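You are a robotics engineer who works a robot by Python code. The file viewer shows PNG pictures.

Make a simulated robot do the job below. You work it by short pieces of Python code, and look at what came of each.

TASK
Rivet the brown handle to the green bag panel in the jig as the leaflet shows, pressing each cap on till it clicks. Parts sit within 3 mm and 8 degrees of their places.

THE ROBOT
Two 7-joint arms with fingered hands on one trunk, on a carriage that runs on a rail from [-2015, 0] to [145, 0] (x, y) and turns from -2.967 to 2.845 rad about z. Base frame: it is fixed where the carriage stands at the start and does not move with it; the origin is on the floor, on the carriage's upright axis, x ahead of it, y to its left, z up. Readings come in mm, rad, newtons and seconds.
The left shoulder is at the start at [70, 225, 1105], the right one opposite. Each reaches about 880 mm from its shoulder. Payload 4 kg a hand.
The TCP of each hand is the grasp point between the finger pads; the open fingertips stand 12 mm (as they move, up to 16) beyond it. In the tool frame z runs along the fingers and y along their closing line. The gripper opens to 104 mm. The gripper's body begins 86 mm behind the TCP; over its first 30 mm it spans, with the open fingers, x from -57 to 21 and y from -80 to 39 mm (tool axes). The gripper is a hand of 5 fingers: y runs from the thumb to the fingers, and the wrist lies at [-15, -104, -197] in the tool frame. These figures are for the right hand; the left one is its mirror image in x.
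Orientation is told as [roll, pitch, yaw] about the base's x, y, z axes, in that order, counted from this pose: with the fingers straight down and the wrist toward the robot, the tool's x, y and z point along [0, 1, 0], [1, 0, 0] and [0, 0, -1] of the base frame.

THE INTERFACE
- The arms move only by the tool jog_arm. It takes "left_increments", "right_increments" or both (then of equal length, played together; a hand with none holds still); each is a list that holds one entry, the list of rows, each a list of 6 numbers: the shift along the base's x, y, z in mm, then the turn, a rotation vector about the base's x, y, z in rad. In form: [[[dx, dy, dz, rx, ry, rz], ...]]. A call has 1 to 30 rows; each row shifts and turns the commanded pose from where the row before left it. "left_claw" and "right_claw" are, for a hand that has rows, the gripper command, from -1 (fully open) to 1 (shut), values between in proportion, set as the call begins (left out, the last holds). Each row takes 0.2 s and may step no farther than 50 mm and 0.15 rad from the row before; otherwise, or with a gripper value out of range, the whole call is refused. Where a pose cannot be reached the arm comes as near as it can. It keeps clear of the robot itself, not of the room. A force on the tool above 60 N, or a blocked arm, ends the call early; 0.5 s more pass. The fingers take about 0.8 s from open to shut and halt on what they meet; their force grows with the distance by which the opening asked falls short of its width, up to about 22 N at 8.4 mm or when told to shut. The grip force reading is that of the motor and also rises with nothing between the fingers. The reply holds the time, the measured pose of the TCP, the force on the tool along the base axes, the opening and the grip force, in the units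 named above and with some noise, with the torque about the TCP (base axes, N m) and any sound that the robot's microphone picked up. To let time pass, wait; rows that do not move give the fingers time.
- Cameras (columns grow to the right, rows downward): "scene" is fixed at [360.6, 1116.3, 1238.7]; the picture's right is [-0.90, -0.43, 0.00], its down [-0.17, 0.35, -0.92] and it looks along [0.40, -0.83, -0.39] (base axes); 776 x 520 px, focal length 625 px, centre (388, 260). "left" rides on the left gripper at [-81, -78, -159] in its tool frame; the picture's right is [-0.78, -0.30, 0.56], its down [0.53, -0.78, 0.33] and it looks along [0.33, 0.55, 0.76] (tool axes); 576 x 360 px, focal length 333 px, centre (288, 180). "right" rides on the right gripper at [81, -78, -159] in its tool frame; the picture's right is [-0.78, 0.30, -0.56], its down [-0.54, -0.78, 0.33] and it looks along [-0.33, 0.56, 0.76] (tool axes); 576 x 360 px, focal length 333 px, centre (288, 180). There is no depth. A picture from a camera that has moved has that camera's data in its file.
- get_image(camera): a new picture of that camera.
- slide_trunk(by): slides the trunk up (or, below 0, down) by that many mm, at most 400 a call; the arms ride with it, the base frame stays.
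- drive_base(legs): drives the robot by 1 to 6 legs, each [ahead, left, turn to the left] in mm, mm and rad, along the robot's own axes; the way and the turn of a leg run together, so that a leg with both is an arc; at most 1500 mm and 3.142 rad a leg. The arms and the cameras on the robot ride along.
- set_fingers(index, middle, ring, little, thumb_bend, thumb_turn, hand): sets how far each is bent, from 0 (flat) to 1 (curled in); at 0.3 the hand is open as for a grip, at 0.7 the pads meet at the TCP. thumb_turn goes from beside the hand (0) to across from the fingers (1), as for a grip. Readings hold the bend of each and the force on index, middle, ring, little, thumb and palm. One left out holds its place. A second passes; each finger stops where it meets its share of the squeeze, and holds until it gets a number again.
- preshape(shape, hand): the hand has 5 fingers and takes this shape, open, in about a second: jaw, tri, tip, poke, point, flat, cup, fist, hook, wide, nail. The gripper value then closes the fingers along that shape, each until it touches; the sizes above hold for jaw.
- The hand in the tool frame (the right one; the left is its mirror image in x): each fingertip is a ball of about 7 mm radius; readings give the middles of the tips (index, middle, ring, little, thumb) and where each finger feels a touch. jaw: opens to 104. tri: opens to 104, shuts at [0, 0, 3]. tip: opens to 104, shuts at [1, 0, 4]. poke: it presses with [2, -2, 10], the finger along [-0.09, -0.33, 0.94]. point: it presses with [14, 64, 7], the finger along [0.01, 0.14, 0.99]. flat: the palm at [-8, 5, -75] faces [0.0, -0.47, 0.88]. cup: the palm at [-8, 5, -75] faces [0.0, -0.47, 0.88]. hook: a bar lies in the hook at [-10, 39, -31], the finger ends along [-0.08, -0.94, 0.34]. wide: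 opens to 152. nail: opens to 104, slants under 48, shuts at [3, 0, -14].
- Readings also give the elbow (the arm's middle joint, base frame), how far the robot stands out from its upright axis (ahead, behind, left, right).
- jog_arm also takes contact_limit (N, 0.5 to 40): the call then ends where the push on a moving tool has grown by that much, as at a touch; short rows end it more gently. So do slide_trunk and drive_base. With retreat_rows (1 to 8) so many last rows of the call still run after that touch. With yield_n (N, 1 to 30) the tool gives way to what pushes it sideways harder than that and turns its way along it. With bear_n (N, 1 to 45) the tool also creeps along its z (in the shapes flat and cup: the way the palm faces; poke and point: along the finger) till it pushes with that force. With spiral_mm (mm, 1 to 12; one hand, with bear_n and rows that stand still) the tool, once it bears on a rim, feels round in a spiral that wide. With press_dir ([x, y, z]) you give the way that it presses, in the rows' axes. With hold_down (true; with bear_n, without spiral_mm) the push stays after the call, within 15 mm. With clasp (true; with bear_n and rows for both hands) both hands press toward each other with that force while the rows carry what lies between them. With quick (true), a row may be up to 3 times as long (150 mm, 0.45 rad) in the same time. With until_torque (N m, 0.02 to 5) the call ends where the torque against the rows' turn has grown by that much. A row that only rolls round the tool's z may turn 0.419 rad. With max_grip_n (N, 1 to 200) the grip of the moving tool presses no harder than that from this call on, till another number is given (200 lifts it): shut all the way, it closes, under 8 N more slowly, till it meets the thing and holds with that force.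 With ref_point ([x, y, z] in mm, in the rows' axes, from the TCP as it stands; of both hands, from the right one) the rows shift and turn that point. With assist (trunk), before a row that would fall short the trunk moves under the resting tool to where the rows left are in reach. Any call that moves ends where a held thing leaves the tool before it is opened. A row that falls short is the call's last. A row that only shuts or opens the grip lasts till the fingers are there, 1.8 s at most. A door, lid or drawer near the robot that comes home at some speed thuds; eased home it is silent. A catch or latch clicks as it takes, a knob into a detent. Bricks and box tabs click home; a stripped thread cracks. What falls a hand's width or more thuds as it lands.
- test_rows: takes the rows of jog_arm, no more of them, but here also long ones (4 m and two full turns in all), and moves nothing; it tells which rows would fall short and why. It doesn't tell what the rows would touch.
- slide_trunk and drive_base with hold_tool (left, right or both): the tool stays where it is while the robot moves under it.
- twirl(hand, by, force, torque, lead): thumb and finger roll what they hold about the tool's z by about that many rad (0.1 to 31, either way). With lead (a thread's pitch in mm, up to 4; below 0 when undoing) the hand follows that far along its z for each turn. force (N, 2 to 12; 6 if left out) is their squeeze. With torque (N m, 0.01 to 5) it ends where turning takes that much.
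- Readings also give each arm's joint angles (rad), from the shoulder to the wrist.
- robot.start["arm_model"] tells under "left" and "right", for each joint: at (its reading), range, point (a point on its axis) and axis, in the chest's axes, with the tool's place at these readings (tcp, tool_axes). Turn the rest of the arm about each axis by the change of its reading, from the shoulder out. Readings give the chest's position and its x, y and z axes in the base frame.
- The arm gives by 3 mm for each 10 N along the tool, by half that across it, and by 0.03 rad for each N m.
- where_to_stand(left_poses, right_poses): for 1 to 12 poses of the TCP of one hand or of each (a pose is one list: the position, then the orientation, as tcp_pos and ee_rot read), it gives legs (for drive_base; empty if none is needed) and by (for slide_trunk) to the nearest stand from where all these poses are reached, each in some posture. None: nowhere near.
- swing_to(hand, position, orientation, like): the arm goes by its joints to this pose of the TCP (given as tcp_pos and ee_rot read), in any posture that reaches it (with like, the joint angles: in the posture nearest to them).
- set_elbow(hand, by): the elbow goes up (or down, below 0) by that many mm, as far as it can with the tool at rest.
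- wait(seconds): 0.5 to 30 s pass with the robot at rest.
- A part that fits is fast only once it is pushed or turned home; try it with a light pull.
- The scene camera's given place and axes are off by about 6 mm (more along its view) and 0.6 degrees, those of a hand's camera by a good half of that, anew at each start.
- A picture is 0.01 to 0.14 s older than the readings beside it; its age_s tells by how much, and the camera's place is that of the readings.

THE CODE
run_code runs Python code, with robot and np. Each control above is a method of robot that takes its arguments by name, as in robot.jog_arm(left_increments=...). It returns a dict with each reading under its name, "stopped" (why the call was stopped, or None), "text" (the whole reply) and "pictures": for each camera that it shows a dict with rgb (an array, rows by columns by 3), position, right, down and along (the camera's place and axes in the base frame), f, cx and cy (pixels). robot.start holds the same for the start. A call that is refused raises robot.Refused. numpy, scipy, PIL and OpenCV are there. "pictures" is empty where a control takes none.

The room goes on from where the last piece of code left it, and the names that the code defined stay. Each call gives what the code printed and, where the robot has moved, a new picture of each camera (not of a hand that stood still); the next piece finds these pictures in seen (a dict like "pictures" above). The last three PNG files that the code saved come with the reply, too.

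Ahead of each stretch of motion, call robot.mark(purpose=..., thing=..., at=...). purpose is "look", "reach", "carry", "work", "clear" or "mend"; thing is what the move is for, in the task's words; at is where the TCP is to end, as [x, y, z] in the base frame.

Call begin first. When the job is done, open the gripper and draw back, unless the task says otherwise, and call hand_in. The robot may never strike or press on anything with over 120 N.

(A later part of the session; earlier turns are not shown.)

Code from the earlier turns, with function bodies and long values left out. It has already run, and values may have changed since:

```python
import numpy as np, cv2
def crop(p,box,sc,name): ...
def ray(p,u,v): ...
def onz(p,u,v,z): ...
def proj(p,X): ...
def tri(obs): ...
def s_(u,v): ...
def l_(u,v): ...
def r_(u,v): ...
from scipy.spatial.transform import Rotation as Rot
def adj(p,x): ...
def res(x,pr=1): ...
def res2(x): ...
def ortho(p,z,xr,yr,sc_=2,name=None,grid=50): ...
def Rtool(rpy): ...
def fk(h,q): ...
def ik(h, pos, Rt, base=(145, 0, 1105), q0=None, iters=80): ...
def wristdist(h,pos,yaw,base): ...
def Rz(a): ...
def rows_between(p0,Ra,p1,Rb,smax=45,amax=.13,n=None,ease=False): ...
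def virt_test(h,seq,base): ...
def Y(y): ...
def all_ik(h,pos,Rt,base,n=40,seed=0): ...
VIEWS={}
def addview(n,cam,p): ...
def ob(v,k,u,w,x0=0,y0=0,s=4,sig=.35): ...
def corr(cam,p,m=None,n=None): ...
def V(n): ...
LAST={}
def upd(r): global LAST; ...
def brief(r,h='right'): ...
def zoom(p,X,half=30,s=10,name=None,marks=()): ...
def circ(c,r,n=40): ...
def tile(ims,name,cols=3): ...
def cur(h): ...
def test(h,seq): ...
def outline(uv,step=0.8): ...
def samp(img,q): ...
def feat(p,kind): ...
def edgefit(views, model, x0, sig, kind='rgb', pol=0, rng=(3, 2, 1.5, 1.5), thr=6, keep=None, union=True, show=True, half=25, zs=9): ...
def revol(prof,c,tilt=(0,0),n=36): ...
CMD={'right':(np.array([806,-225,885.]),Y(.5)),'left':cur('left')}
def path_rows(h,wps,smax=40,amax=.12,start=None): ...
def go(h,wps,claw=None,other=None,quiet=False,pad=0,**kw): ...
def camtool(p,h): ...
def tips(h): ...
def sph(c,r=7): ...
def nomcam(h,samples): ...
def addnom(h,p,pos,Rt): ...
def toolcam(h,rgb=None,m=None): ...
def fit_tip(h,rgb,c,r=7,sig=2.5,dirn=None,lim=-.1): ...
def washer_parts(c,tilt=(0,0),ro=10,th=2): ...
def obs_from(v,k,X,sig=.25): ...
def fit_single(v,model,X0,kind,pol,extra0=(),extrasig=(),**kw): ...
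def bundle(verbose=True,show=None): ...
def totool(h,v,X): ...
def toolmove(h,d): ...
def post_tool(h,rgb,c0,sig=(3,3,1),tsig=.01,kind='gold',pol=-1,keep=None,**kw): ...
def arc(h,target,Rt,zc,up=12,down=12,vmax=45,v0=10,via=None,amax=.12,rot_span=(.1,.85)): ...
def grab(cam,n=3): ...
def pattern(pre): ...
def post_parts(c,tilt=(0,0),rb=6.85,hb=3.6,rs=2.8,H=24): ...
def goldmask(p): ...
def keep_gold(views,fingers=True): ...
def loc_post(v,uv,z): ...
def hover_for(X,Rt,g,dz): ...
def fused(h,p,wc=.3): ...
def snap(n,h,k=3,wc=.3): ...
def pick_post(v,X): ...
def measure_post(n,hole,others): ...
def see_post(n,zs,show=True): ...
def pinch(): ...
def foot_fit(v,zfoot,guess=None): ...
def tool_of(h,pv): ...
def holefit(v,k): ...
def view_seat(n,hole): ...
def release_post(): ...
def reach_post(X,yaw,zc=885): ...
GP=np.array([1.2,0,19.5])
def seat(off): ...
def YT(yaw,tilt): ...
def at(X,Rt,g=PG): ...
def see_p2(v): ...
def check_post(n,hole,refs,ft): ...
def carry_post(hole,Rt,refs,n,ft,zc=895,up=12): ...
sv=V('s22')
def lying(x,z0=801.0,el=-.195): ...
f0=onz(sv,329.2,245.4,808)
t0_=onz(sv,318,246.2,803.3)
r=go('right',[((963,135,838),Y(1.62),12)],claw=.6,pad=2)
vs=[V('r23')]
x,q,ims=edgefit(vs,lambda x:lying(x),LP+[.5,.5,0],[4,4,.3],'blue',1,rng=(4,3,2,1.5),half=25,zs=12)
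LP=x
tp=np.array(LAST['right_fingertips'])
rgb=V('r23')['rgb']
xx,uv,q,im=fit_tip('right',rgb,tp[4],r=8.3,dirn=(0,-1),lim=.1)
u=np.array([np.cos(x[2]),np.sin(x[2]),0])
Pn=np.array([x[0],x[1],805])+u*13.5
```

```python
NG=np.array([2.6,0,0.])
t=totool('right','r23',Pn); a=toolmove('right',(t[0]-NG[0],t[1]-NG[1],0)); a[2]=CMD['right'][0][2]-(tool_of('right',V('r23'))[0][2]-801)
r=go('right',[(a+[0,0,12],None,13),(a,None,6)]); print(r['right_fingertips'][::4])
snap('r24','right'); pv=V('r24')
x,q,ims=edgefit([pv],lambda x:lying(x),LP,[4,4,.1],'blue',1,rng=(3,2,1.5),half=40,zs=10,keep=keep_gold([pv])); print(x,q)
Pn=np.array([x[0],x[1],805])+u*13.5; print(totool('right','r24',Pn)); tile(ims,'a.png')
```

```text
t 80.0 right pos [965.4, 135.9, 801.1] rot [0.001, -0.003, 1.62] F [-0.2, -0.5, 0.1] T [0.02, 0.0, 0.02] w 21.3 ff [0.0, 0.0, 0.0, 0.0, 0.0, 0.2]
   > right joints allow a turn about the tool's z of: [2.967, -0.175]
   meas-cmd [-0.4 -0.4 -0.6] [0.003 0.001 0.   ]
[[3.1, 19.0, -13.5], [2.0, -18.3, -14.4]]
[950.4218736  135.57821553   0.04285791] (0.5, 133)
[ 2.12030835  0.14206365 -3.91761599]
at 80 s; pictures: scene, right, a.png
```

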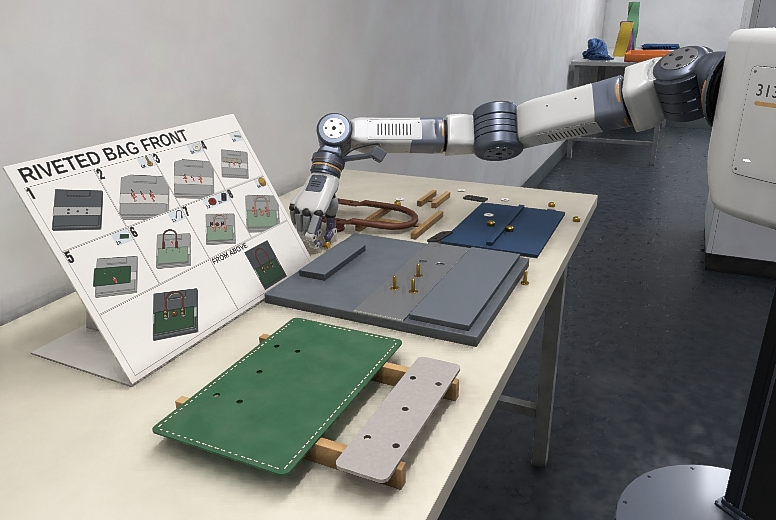

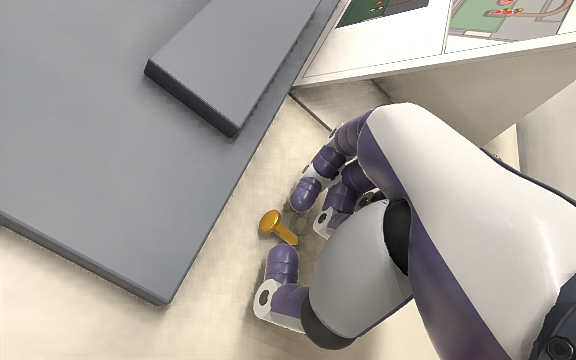

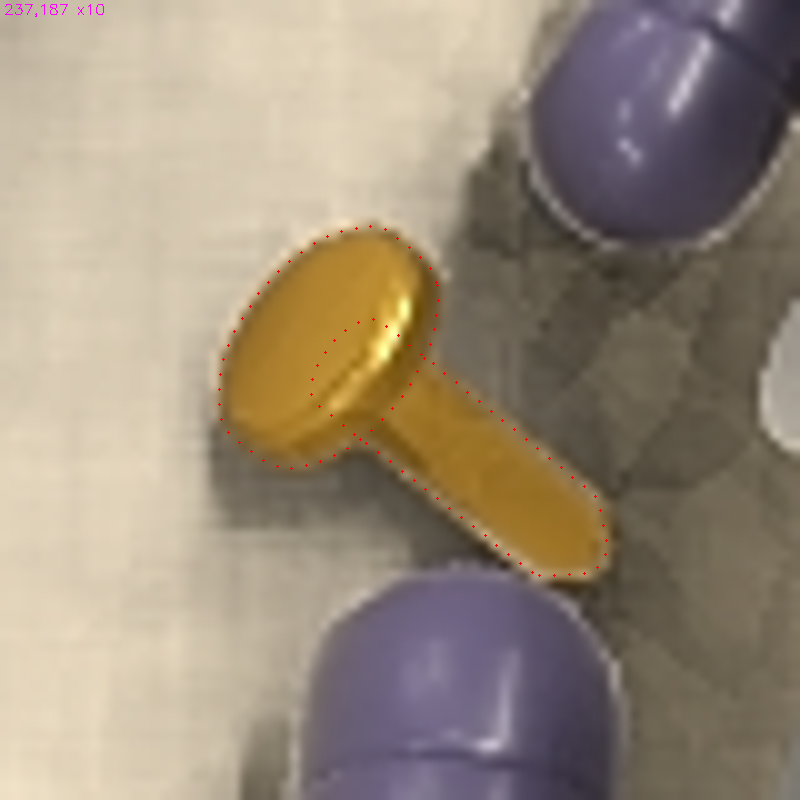

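```python
def still(h,n): return [[0]*6]*n,CMD[h]
r=go('right',still('right',6),bear_n=3); print(r['right_fingertips'][::4])
if r['right_force'][2]<1.2 and (r.get('right_mean force') or [0,0,0])[2]<1.2:
    r=go('right',still('right',4),bear_n=3)
r=go('right',still('right',5),claw=1,max_grip_n=5,bear_n=3); print(r['right_fingertips'][::4])
snap('r25','right',wc=0)
r=go('right',[(CMD['right'][0]+[0,0,24],None,8)]); print(r['right_fingertips'][::4])
snap('r26','right',wc=0); addview('s26','scene',grab('scene',4))
tile([zoom(toolcam('right',V(v)['rgb']),(2,0,-10),35,9) for v in ['r25','r26']]+[zoom(V('s26'),cur('right')[0]+[0,0,10],21,15)],'a.png')
```

```text
t 81.5 right pos [965.1, 135.2, 794.5] rot [0.001, -0.003, 1.62] F [-0.4, 0.1, -0.2] T [0.01, 0.01, 0.0] w 21.3 ff [0.1, 0.0, 0.1, 0.1, 0.1, 0.0]
   > left_mean force: [-0.01, 0.13, 0.07]
   > right_mean force: [0.01, -0.03, -0.09]
   > right joints allow a turn about the tool's z of: [2.967, -0.175]
   meas-cmd [-0.7 -1.1 -7.2] [0.003 0.001 0.   ]
[[3.1, 19.0, -13.5], [2.0, -18.3, -14.4]]
t 82.6 right pos [965.7, 136.4, 792.5] rot [0.002, -0.006, 1.622] F [1.2, 1.0, 3.6] T [0.02, 0.01, -0.01] w 20.8 ff [3.3, 0.0, 0.0, 0.1, 0.4, 0.1]
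   > left_mean force: [0.28, 0.28, -0.14]
   > right_mean force: [0.39, -0.03, 1.73]
   > right_touch: [[6.3, 12.9, -7.2], -, -, -, [2.3, -18.7, -7.0]]
   > right joints allow a turn about the tool's z of: [2.967, -0.175]
   meas-cmd [ 0.6  1.2 -2. ] [0.003 0.001 0.002]
t 84.1 right pos [965.8, 136.1, 792.2] rot [0.002, -0.004, 1.622] F [0.3, 1.3, 0.2] T [0.01, 0.02, 0.01] w 3.4 ff [3.5, 0.0, 0.0, 0.0, 2.7, 0.0]
   > left_mean force: [-0.04, 0.14, -0.19]
   > right_mean force: [0.0, 0.36, 2.69]
   > right_touch: [[4.7, 2.2, -10.4], -, -, -, [4.3, -5.0, -14.0]]
   > right joints allow a turn about the tool's z of: [2.967, -0.175]
   meas-cmd [ 0.1 -0.3 -0.3] [-0.002 -0.     0.   ]
[[4.6, 5.9, -14.8], [2.9, -11.1, -16.4]]
t 85.1 right pos [965.7, 137.1, 816.2] rot [0.0, -0.004, 1.624] F [-0.4, -1.0, -0.2] T [0.0, 0.0, 0.0] w 0.1 ff [3.9, 0.0, 0.0, 0.0, 3.6, 0.0]
   > right_touch: [[4.8, -0.1, -11.7], -, -, -, [3.3, -4.8, -13.8]]
   > right joints allow a turn about the tool's z of: [2.967, -0.175]
   meas-cmd [-0.1  1.   0. ] [ 0.    -0.002  0.002]
[[4.2, 4.6, -12.9], [1.7, -11.2, -14.8]]
at 85 s; pictures: scene, right, a.png
```

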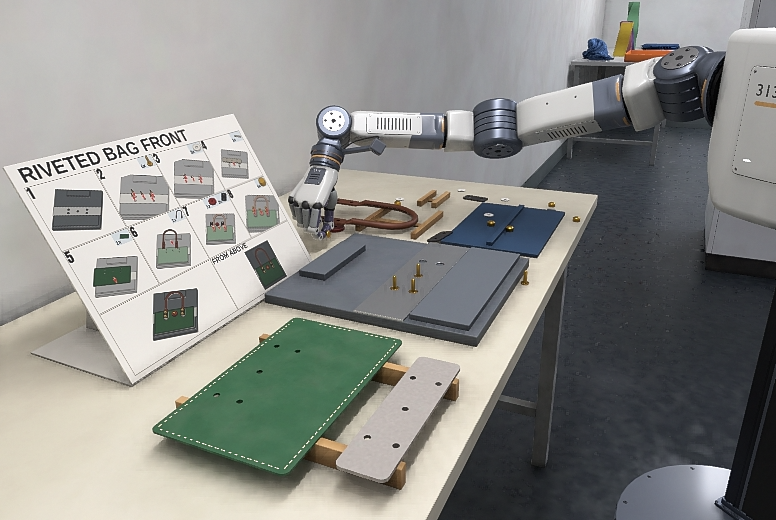

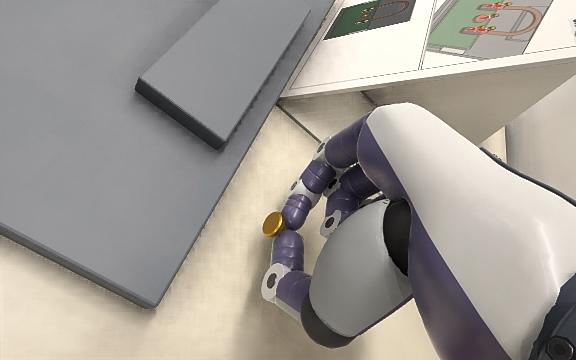

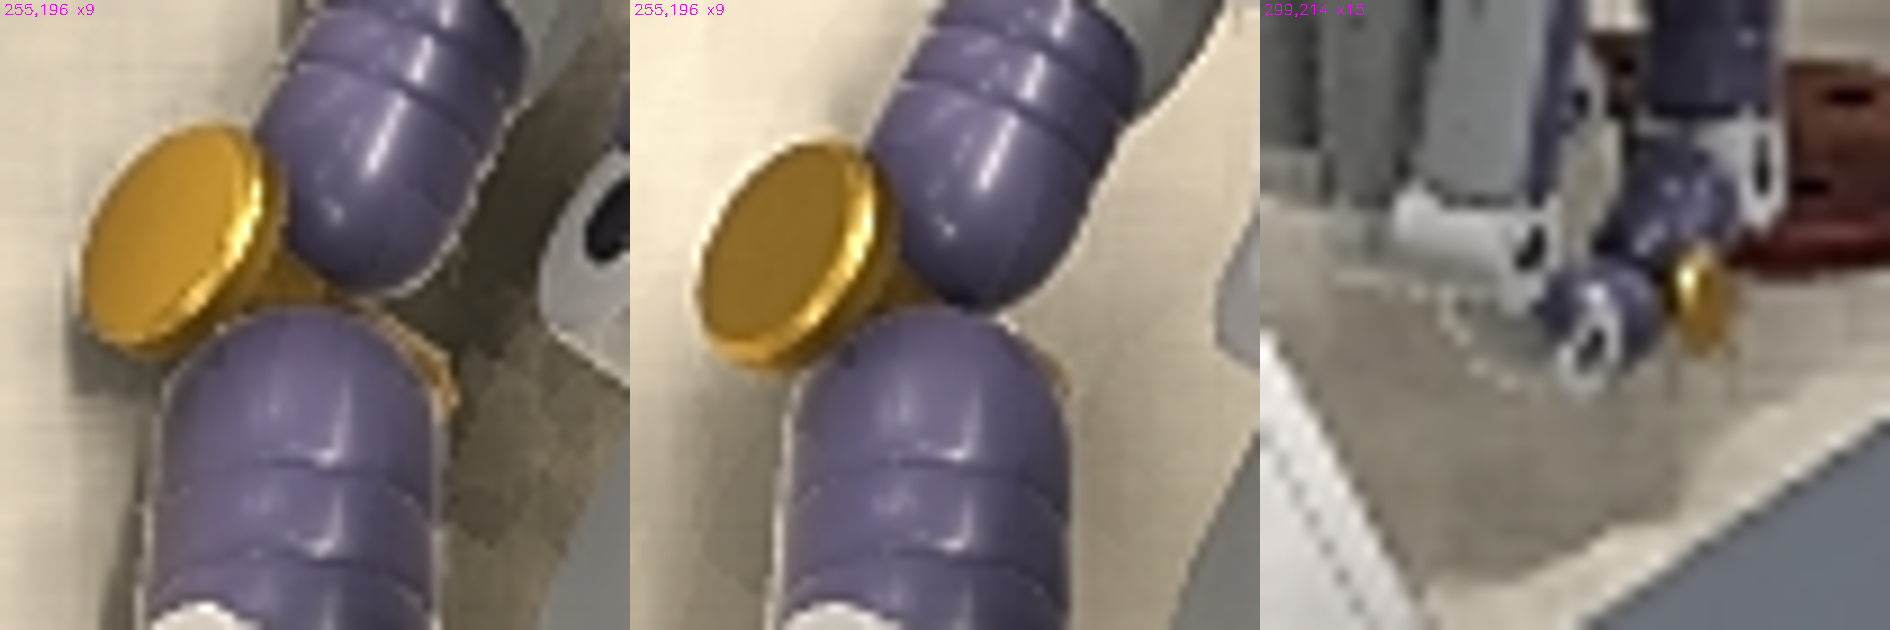

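```python
tc=toolcam('right',V('r26')['rgb'])
def held(x):
    u=np.array([-np.cos(x[3])*np.cos(x[4]),np.sin(x[4]),np.sin(x[3])*np.cos(x[4])]); ax=np.cross([0,0,1],u); Rm=Rot.from_rotvec(ax/np.linalg.norm(ax)*np.arccos(u[2])).as_matrix()
    return [m@Rm.T+x[:3] for m in post_parts((0,0,0))]
x,q,ims=edgefit([tc],lambda x:held(x)[:1],[15,-2,-13,.1,0],[3,3,1.5,.2,.2],'blue',1,rng=(4,3,2,1.5),keep=lambda vi,j,q,n:(n@np.array([-.8,-.6])>-.3),half=25,zs=14); print(x,q)
HP=x; tile([zoom(tc,x[:3],25,14,marks=[outline(proj(tc,m),1)[0] for m in held(x)])],'a.png')
cpos=CMD['right'][0]
for hd in (.928,.6,.38):
    for yaw in (1.57,1.8):
        for seed in ([0.995,0.993,-0.562,0.744,1.58,-1.389,-1.154],[1.2,.6,-1.5,2,0,-1.3,0]):
            qq,e,er=ik('right',(630,230,840),YT(yaw,1.25),(145,hd,1105),seed,200); t_,Rm,ps,ax=fk('right',qq); print(hd,yaw,qq.round(2),round(e,1),(Rz(hd)@ps[3]+[145,0,1105]).round())
```

```text
[ 15.2043715   -3.22689636 -12.9399023    0.28727134   0.12229637] (0.14, 56)
0.928 1.57 [ 0.28  0.79 -0.94  2.36 -0.61 -1.5  -0.04] 0.0 [ 599. -153.  866.]
0.928 1.57 [ 0.88  0.91 -1.61  2.36 -0.44 -1.72  0.34] 0.1 [676. -95. 962.]
0.928 1.8 [ 0.11  0.93 -0.78  2.41 -0.53 -1.16 -0.05] 0.0 [ 600. -208.  893.]
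0.928 1.8 [ 0.87  1.09 -1.64  2.41 -0.51 -1.39  0.35] 0.0 [ 681. -148.  991.]
0.6 1.57 [ 0.47  0.46 -1.1   2.14 -0.54 -1.32 -0.21] 0.1 [ 530. -172.  831.]
0.6 1.57 [ 0.97  0.55 -1.62  2.14 -0.37 -1.53  0.21] 0.0 [ 625. -140.  935.]
0.6 1.8 [ 0.34  0.55 -0.92  2.21 -0.37 -1.01 -0.39] 0.1 [ 515. -219.  828.]
0.6 1.8 [ 0.98  0.71 -1.62  2.21 -0.38 -1.22  0.19] 0.0 [ 631. -191.  953.]
0.38 1.57 [ 0.55  0.26 -1.19  1.99 -0.49 -1.21 -0.29] 0.0 [ 487. -179.  825.]
0.38 1.57 [ 1.01  0.33 -1.64  1.99 -0.33 -1.4   0.16] 0.1 [ 584. -164.  929.]
0.38 1.8 [ 0.46  0.35 -1.04  2.05 -0.28 -0.92 -0.52] 0.0 [ 473. -218.  818.]
0.38 1.8 [ 1.02  0.47 -1.64  2.05 -0.32 -1.1   0.12] 0.0 [ 591. -211.  942.]
at 85 s; pictures: a.png
```

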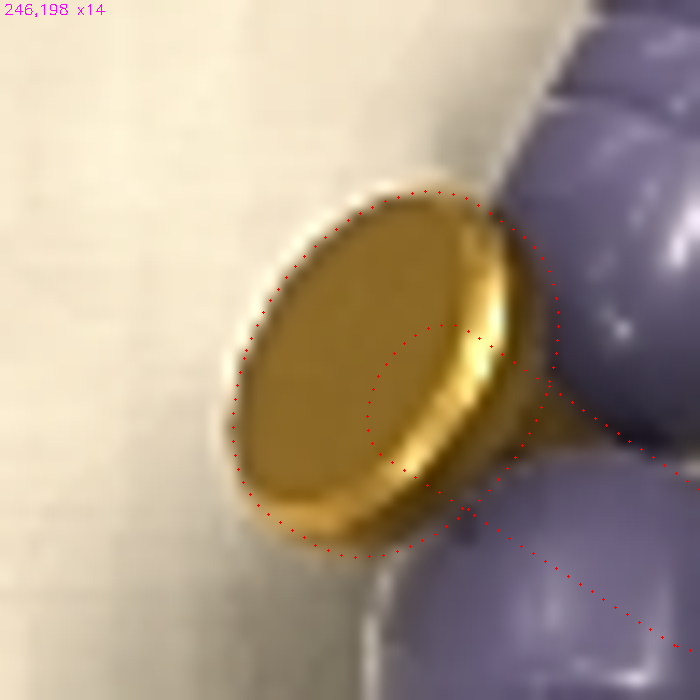

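```python
RS=YT(1.57,1.32); ft=HP[:3]
TS=np.array([614,300,827.5])-RS@ft
robot.mark(purpose='mend',thing='rivet post',at=[float(a) for a in TS.round()])
rr=arc('right',TS+[0,0,75],RS,925,up=30,down=5,vmax=30,v0=12,via=[(850,170,925)],rot_span=(.25,.95),amax=.11)
rows=[[float(a) for a in r] for r in rr[0]]; print(len(rows))
t=robot.test_rows(right_increments=[rows+[[0,0,-25,0,0,0]]*3][:30])['text']; print(t)
```

```text
18
every row is in reach
right fingertips at the last pose, as now bent (base frame): [[617.0, 308.0, 838.0], [577.0, 301.0, 861.0], [574.0, 298.0, 879.0], [572.0, 297.0, 891.0], [615.0, 292.0, 840.0]]
at 85 s; pictures: scene
```

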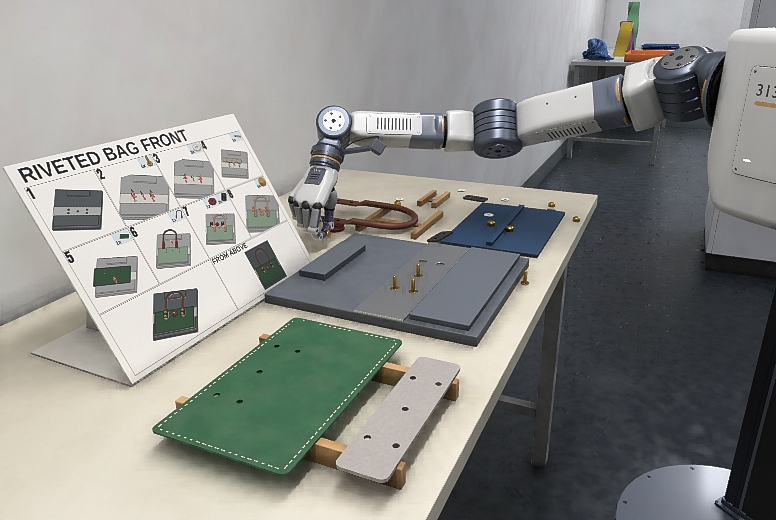

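```python
r=go('right',rr); print(r['right_joint angles'],r['right_elbow'])
snap('r27','right'); addview('s27','scene',grab('scene',4))
pos,Rt=tool_of('right',V('r27')); W_=[m@Rt.T+pos for m in held(HP)]
tile([zoom(V(v),W_[0].mean(0),h_,s_,marks=[outline(proj(V(v),m),1.5)[0] for m in W_]) for v,h_,s_ in [('r27',35,10),('s27',25,14)]],'a.png')
```

```text
t 89.1 right pos [628.4, 302.2, 914.2] rot [-1.32, -0.003, 1.568] F [-0.3, 0.1, 0.3] T [0.03, -0.04, 0.01] w 0.1 ff [3.9, 0.0, 0.0, 0.0, 3.8, 0.0]
   > right_touch: [[2.0, -0.3, -9.9], -, -, -, [3.4, -4.5, -10.4]]
   > right joints allow a turn about the tool's z of: [2.443, -3.142]
   meas-cmd [-1.9 -1.   0.2] [ 0.003 -0.    -0.002]
[0.724, 0.668, -1.15, 2.274, -0.429, -1.698, -0.094] [638.4, -41.6, 904.1]
at 89 s; pictures: scene, right, a.png
```

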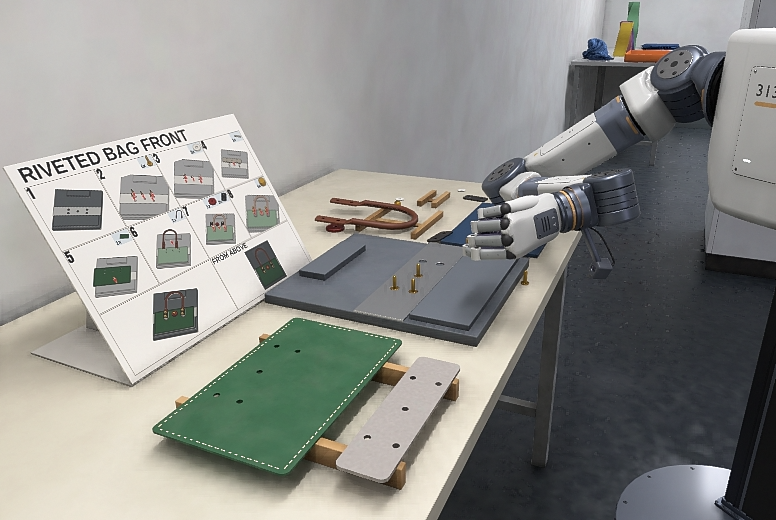

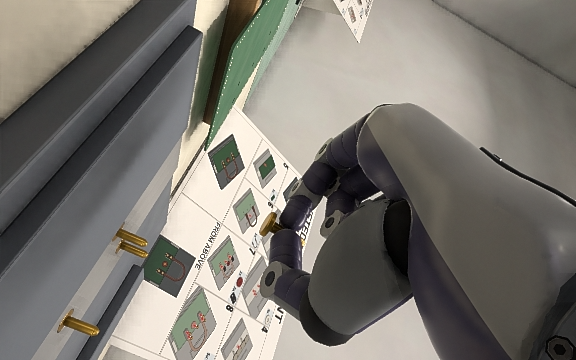

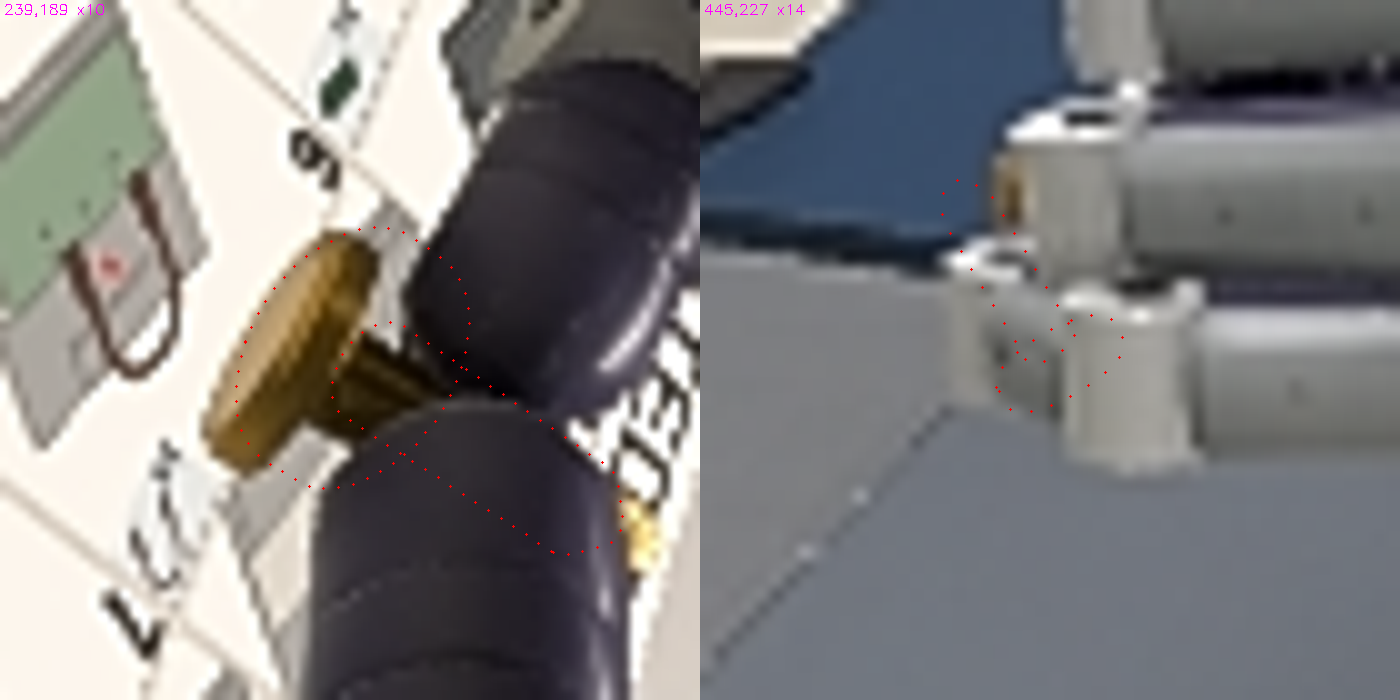

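```python
tc=toolcam('right',V('r27')['rgb']); print(LAST['right_fingertips'])
def held2(x):  # point on the axis at the pinch x[:3], angles, distance to the foot
    u=np.array([-np.cos(x[3])*np.cos(x[4]),np.sin(x[4]),np.sin(x[3])*np.cos(x[4])]); return held(np.r_[x[:3]-u*x[5],x[3],x[4]])
B=tc['rgb'].astype(float)
x,q,ims=edgefit([tc],held2,[2.7,-2.4,-10.5,-.22,0.05,13.5],[1,1,1,.2,.2,2],'blue',1,rng=(4,3,2,1.5),keep=lambda vi,j,q,n:(samp(B,q+n*2)[:,2]>120),half=30,zs=14); print(x,q); tile(ims,'a.png')
u=np.array([-np.cos(x[3])*np.cos(x[4]),np.sin(x[4]),np.sin(x[3])*np.cos(x[4])]); print('axis in the room',Rt@u,'foot tool',x[:3]-u*x[5]); H2=x
```

```text
[[4.2, 5.1, -14.4], [-9.3, -1.6, -57.0], [-25.3, -5.0, -63.8], [-36.7, -6.7, -70.0], [3.0, -10.4, -14.2]]
[  3.11697354  -3.70416305 -11.47383488  -0.22444821  -0.09224653  14.27789712] (0.12, 92)
axis in the room [ 0.02603125 -0.09378341  0.99525225] foot tool [16.97755652 -2.38894375 -8.30953658]
at 89 s; pictures: a.png
```

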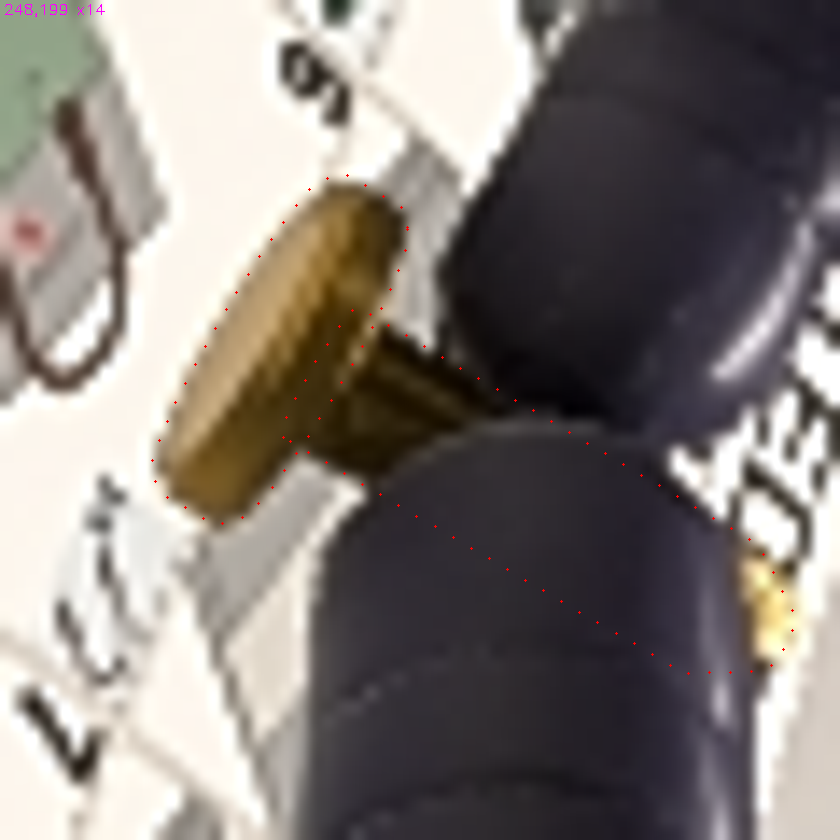

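```python
r=upd(robot.set_elbow(hand='right',by=90)); brief(r); print(r['right_elbow'],r['right_joint angles']); CMD['right']=(cur('right')[0],CMD['right'][1])
if r['right_elbow'][2]>950 and r['right_finger forces'][0]>1:
    a=CMD['right'][0].copy(); b=a+[0,0,-62]
    r=go('right',[(a+[0,0,-40],None,20),(b,None,11)]); print(r['right_elbow'])
    snap('r28','right'); addview('s28','scene',grab('scene',3))
```

```text
t 90.2 right pos [628.8, 302.2, 914.7] rot [-1.32, -0.003, 1.57] F [-0.6, 0.2, -0.6] T [-0.01, -0.01, 0.02] w 0.1 ff [3.9, 0.1, 0.0, 0.0, 3.7, 0.0]
   > right_touch: [[1.8, 0.2, -8.6], -, -, -, [2.5, -5.7, -11.2]]
[682.8, -11.4, 989.5] [1.129, 0.737, -1.576, 2.276, -0.237, -1.806, 0.22]
t 91.4 right pos [629.9, 303.1, 851.8] rot [-1.32, -0.003, 1.567] F [0.6, -0.3, 0.4] T [0.07, 0.0, 0.03] w 0.1 ff [4.5, 0.1, 0.0, 0.1, 4.3, 0.0]
   > right_touch: [[2.3, -0.3, -9.8], -, -, -, [2.8, -4.8, -9.6]]
   > right joints allow a turn about the tool's z of: [2.443, -3.142]
   meas-cmd [ 1.1  0.9 -0.9] [ 0.003 -0.    -0.003]
[672.3, -19.5, 968.2]
at 91 s; pictures: scene, right
```

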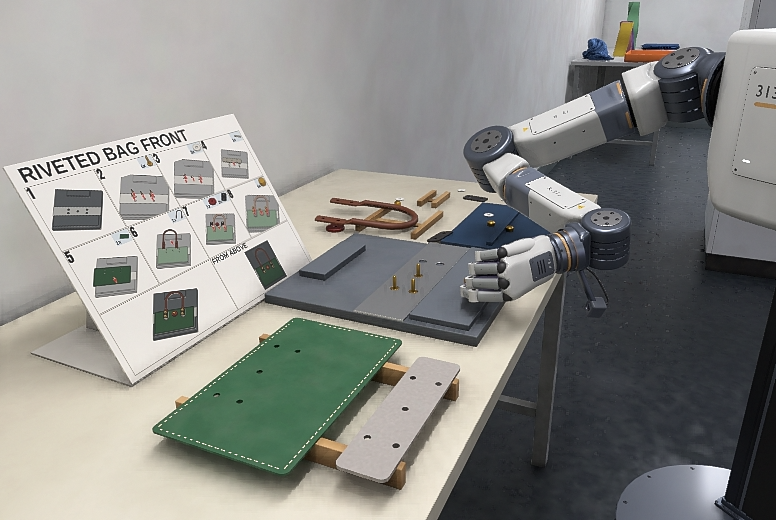

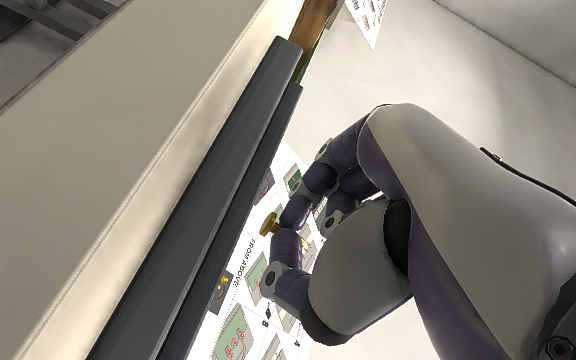

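```python
a=CMD['right'][0].copy()
r=go('right',[(a+[0,0,-6],None,3),(a+[0,0,-15],None,1)],contact_limit=1.8)
snap('r29','right',wc=0); tc=toolcam('right',V('r29')['rgb'])
tile([zoom(tc,(10,-3,-10),40,10)],'a.png')
```

```text
STOPPED: stopped in row 11 (right hand): the force on the tool changed by as much as was asked; the commanded pose now lies on the row's line, as far along as the tool got
t 94.2 right pos [630.5, 303.4, 838.3] rot [-1.32, -0.003, 1.567] F [0.3, -0.6, 0.7] T [-0.01, -0.01, 0.0] w 0.1 ff [5.4, 0.0, 0.0, 0.1, 5.0, 0.1]
   > right_touch: [[1.8, -0.5, -7.8], -, -, -, [1.7, -4.9, -9.8]]
   > right joints allow a turn about the tool's z of: [2.443, -3.142]
   > stopped in row 11 (right hand): the force on the tool changed by as much as was asked; the commanded pose now lies on the row's line, as far along as the tool got
   meas-cmd [1.7 1.2 0.6] [ 0.003 -0.    -0.003]
at 94 s; pictures: scene, right, a.png
```

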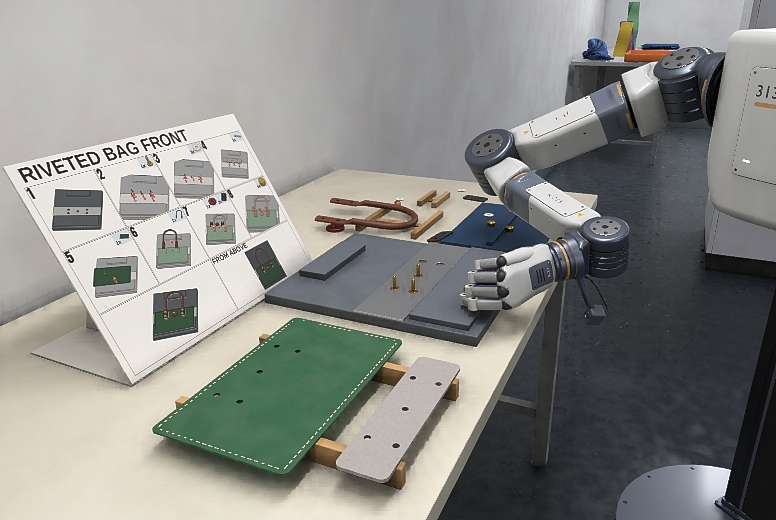

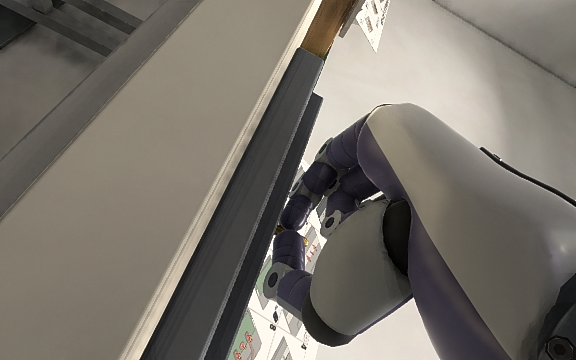

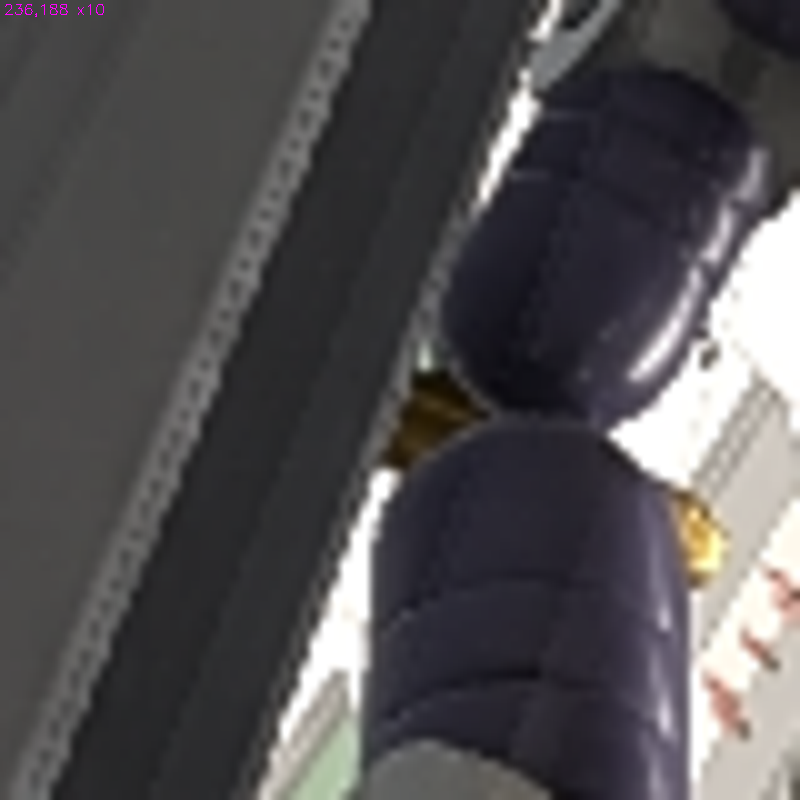

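```python
pos,Rt=tool_of('right',V('r29')); PP=pos+Rt@np.array([2,-2.7,-9.2]); PP[2]=828.2; print(PP)
r=go('right',still('right',2),claw=.55,quiet=True); print(r['right_width'],r['right_fingertips'][::4])
rr=arc('right',PP+[0,0,68],Y(.95),896,up=25,down=5,vmax=6,v0=6,rot_span=(.3,1.0),amax=.14)
p0=CMD['right'][0]; rows,end=path_rows('right',[(p0+[0,0,30],None,10),(PP+[0,0,70],Y(.95),20)],amax=.13)
print(len(rows),robot.test_rows(right_increments=[[[float(a) for a in r] for r in rows]])['text'].split('\n')[0])
r=go('right',(rows,end)); print(r['right_elbow'])
addview('s30','scene',grab('scene',4)); snap('r30','right')
tile([zoom(V('s30'),PP+[0,0,10],20,15),zoom(V('r30'),PP+[0,0,10],30,10)],'a.png')
```

```text
[620.25088853 301.33048134 828.2       ]
23.2 [[1.7, 18.9, -14.1], [2.5, -19.3, -13.9]]
15 every row is in reach
t 99.1 right pos [620.3, 300.7, 897.2] rot [-0.001, 0.002, 0.95] F [0.6, -0.6, 0.3] T [0.02, 0.03, 0.0] w 23.3 ff [0.1, 0.0, 0.1, 0.1, 0.0, 0.0]
   > right joints allow a turn about the tool's z of: [1.92, -3.84]
   meas-cmd [ 0.  -0.6 -1. ] [-0.002  0.     0.   ]
[677.5, -66.2, 959.6]
at 99 s; pictures: scene, right, a.png
```

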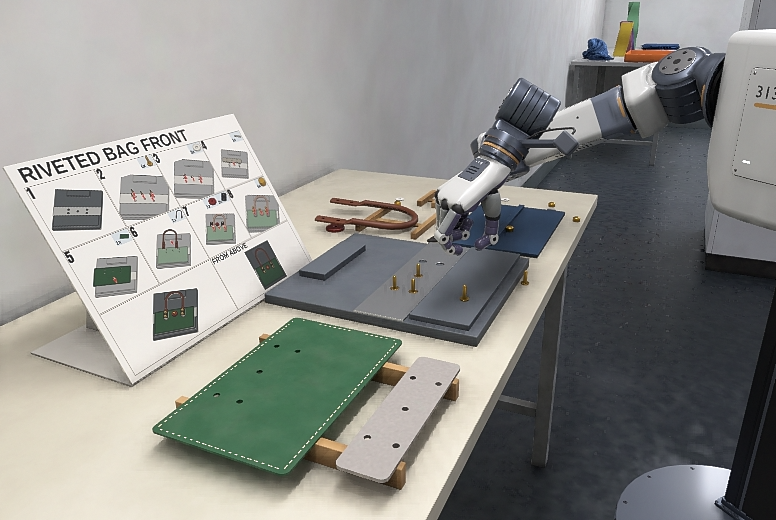

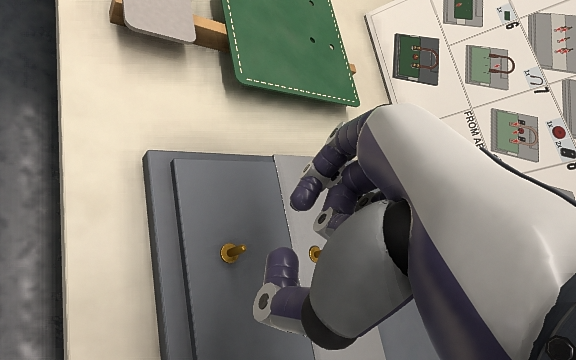

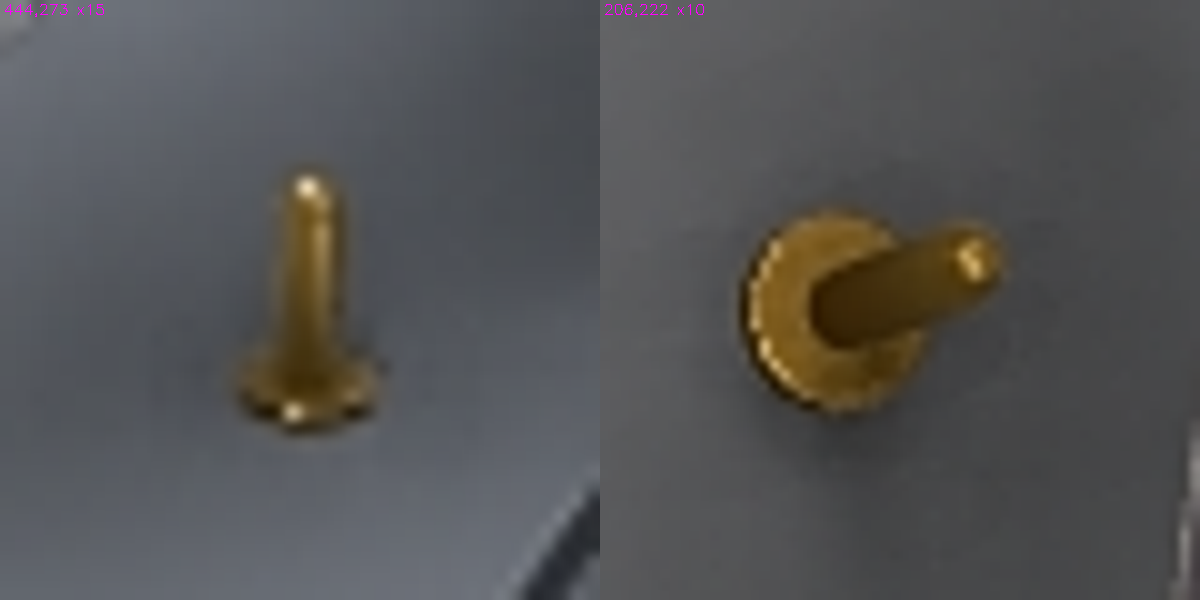

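```python
vs=[V('r30'),V('s30')]
x,q,ims=edgefit(vs,lambda x:post_parts(x[:3]),PP+[-1,0,0],[3,3,1.5],'gold',-1,rng=(3,2,1.5),half=20,zs=12); print(x,q); PP=x.copy()
robot.mark(purpose='reach',thing='rivet post',at=[float(a) for a in (PP+[0,0,19.5]).round()])
r=upd(robot.drive_base(legs=[[0,0,-.53]],hold_tool='right')); brief(r); print(r['robot x, y, heading'],r['right_joint angles'],r['right_elbow']); CMD['right']=(cur('right')[0],Y(LAST['right_ee_rot'][2])); CMD['left']=cur('left')
r=upd(robot.preshape(shape='tip',hand='right'))
T_=hover_for(PP,Y(.95),GP,0)
r=go('right',[(T_+[0,0,22],Y(.95),8),(T_,None,7)],claw=.58); print(r['right_fingertips'][::4])
def see_post(n,zs,kind='blue',pol=1):
    p=snap(n,'right'); pv=V(n); X0=cur('right')[0]+cur('right')[1]@GP; X0[2]=zs
    X,e,q,im=fit_single(n,lambda c:post_parts(c),X0,kind,pol,rng=(5,3,2,1.5),half=36,zs=10,keep=keep_gold([pv])); t=totool('right',n,X); print('post',X.round(2),q,'tool',t.round(2),'px',proj(pv,X).round(1))
    tile([im],'a.png'); return X,t
X,t=see_post('r31',828.0)
```

```text
[618.89261912 302.46692783 828.14777534] (0.3, 141)
t 104.0 right pos [621.0, 299.1, 897.2] rot [-0.003, 0.003, 0.947] F [0.1, -0.8, -0.1] T [0.03, 0.0, 0.01] w 23.3 ff [0.0, 0.0, 0.0, 0.1, 0.0, 0.1]
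[143.1, 4.9, 0.4] [1.112, 0.129, -1.052, 1.662, 0.682, -1.525, 0.665] [593.8, -86.4, 965.7]
t 106.9 right pos [618.2, 302.8, 846.8] rot [-0.003, 0.003, 0.947] F [-0.2, -0.3, 0.3] T [0.0, -0.04, -0.01] w 23.3 ff [0.1, 0.1, 0.0, 0.0, 0.1, 0.0]
   > right joints allow a turn about the tool's z of: [1.047, -2.094]
   meas-cmd [-1.7  1.  -0.8] [-0.004 -0.001 -0.003]
[[1.0, 18.7, 4.5], [0.2, -19.2, 2.2]]
post [619.57 301.93 828.  ] (0.41, 78) tool [-1.03  0.43 19.25] px [267.1 243.3]
at 107 s; pictures: scene, right, left, a.png
```

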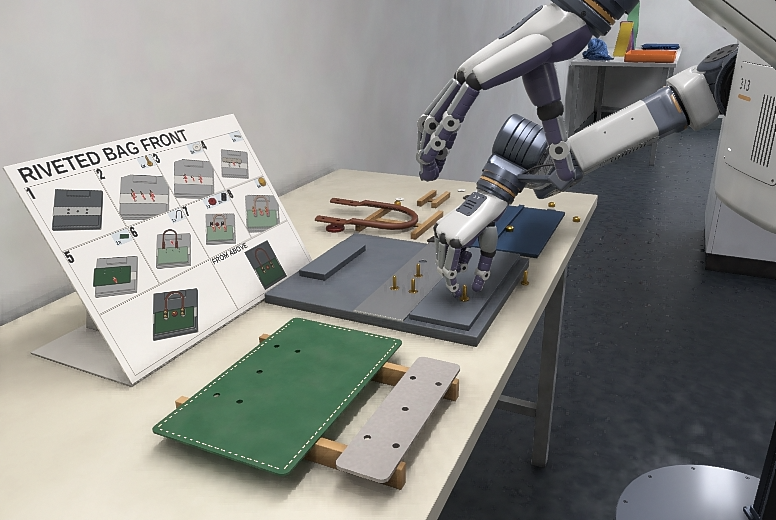

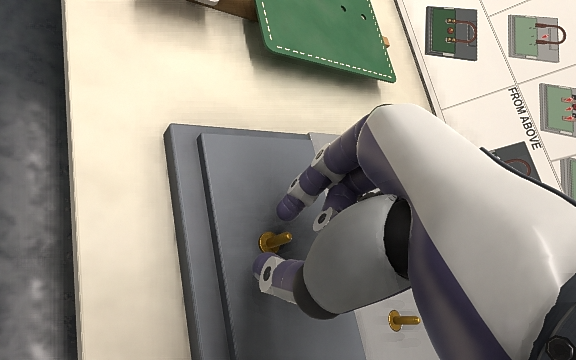

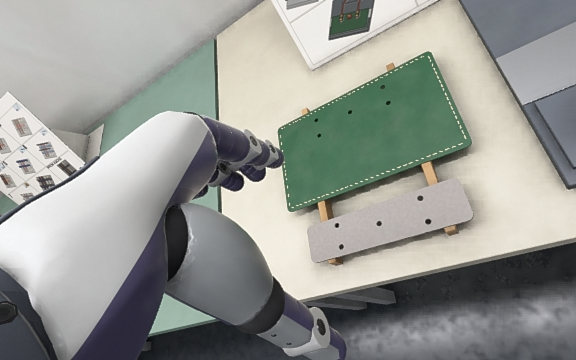

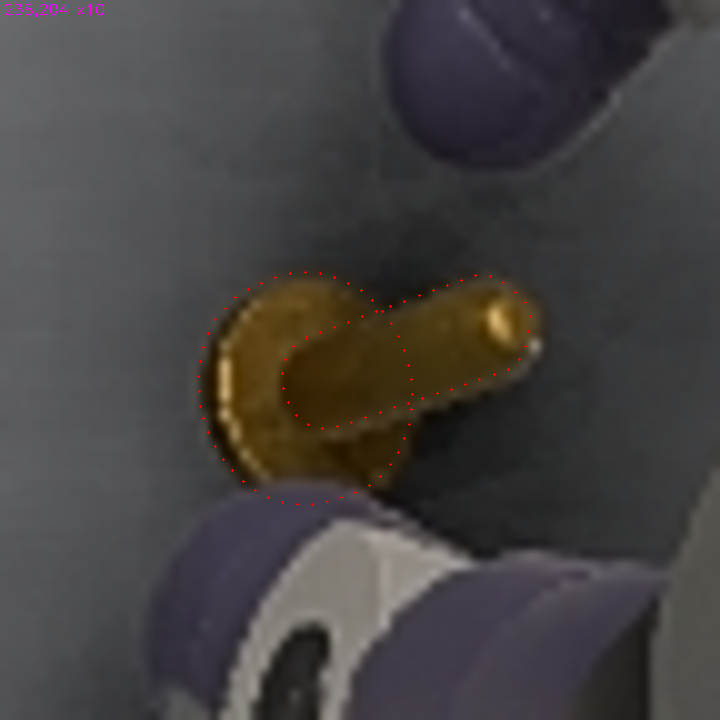

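```python
r=go('right',[(toolmove('right',(-2.5,0.2,0)),None)],quiet=True)
X,t=see_post('r32',828.0,'rgb',0)
if abs(t[0]-1.2)<.7 and abs(t[1])<1.3 and pinch(): off=carry_post('hFR',Y(.8),['hNR'],'33',np.array([1.2,-.6,t[2]]),zc=890)
```

```text
post [622.49 300.82 828.  ] (0.43, 90) tool [-0.71  0.62 20.  ] px [266.1 243. ]
at 107 s; pictures: scene, a.png
```

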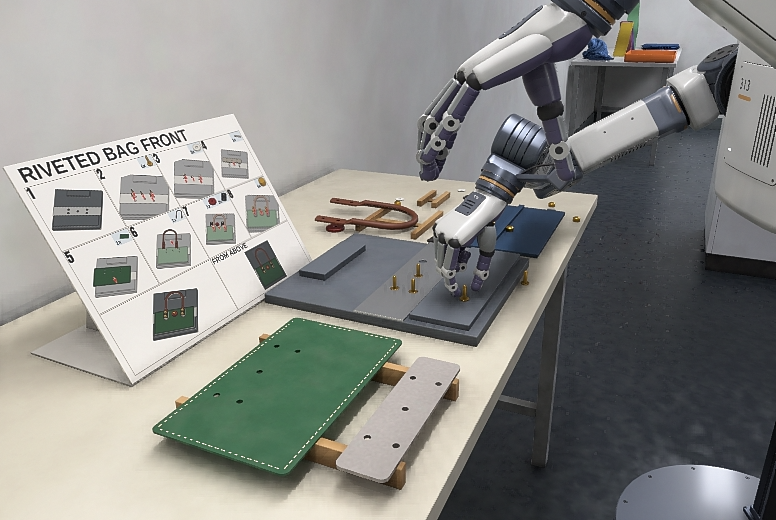

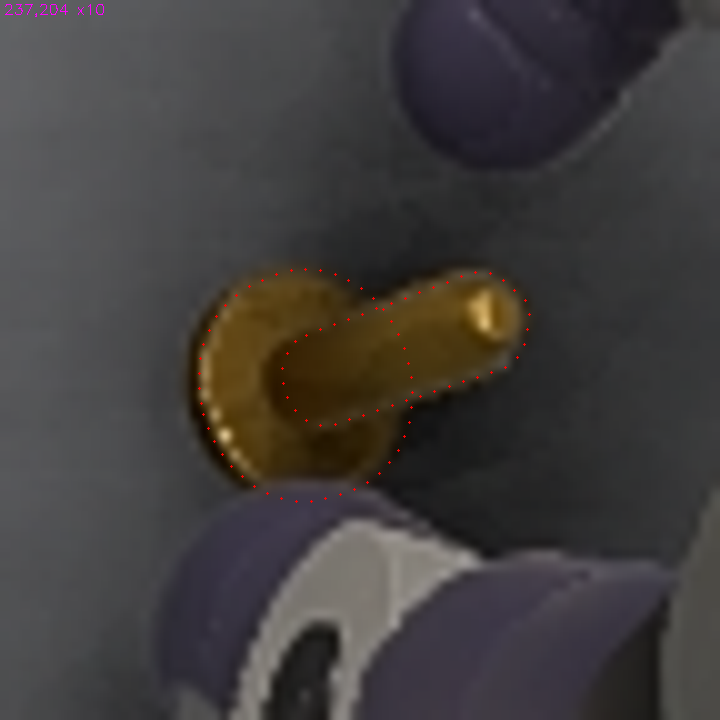

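```python
print(LAST['right_tcp_pos'],CMD['right'][0])
for v in ['r4','r10','r17','r31','r32']:
    tc=toolcam('right',VIEWS[v][1]['rgb']); out=[]
    for kind in ['gold']:
        x,q,ims=post_tool('right',tc['rgb'],(.5,0,20),sig=(3,3,.01),tsig=.001,kind=kind,pol=-1,keep=keep_gold([tc]),rng=(4,3,2,1.5)); out.append((x[:3].round(2),q))
    print(v,out)
tile([zoom(toolcam('right',VIEWS[v][1]['rgb']),(275,238),35,9,marks=[np.array([[u_,v_] for u_ in range(250,300,5) for v_ in range(210,270,5)],float)]) for v in ['r10','r32']],'a.png')
```

```text
[620.8, 300.8, 848.0] [622.01859311 300.4773835  847.64777534]
r4 [(array([ 0.48, -1.12, 20.  ]), (0.22, 81))]
r10 [(array([ 1.23, -0.04, 20.  ]), (0.12, 100))]
r17 [(array([ 0.24,  0.79, 20.  ]), (0.28, 95))]
r31 [(array([-1.75,  0.73, 20.  ]), (0.21, 93))]
r32 [(array([ 0.1 ,  0.33, 20.  ]), (0.21, 96))]
at 107 s; pictures: a.png
```

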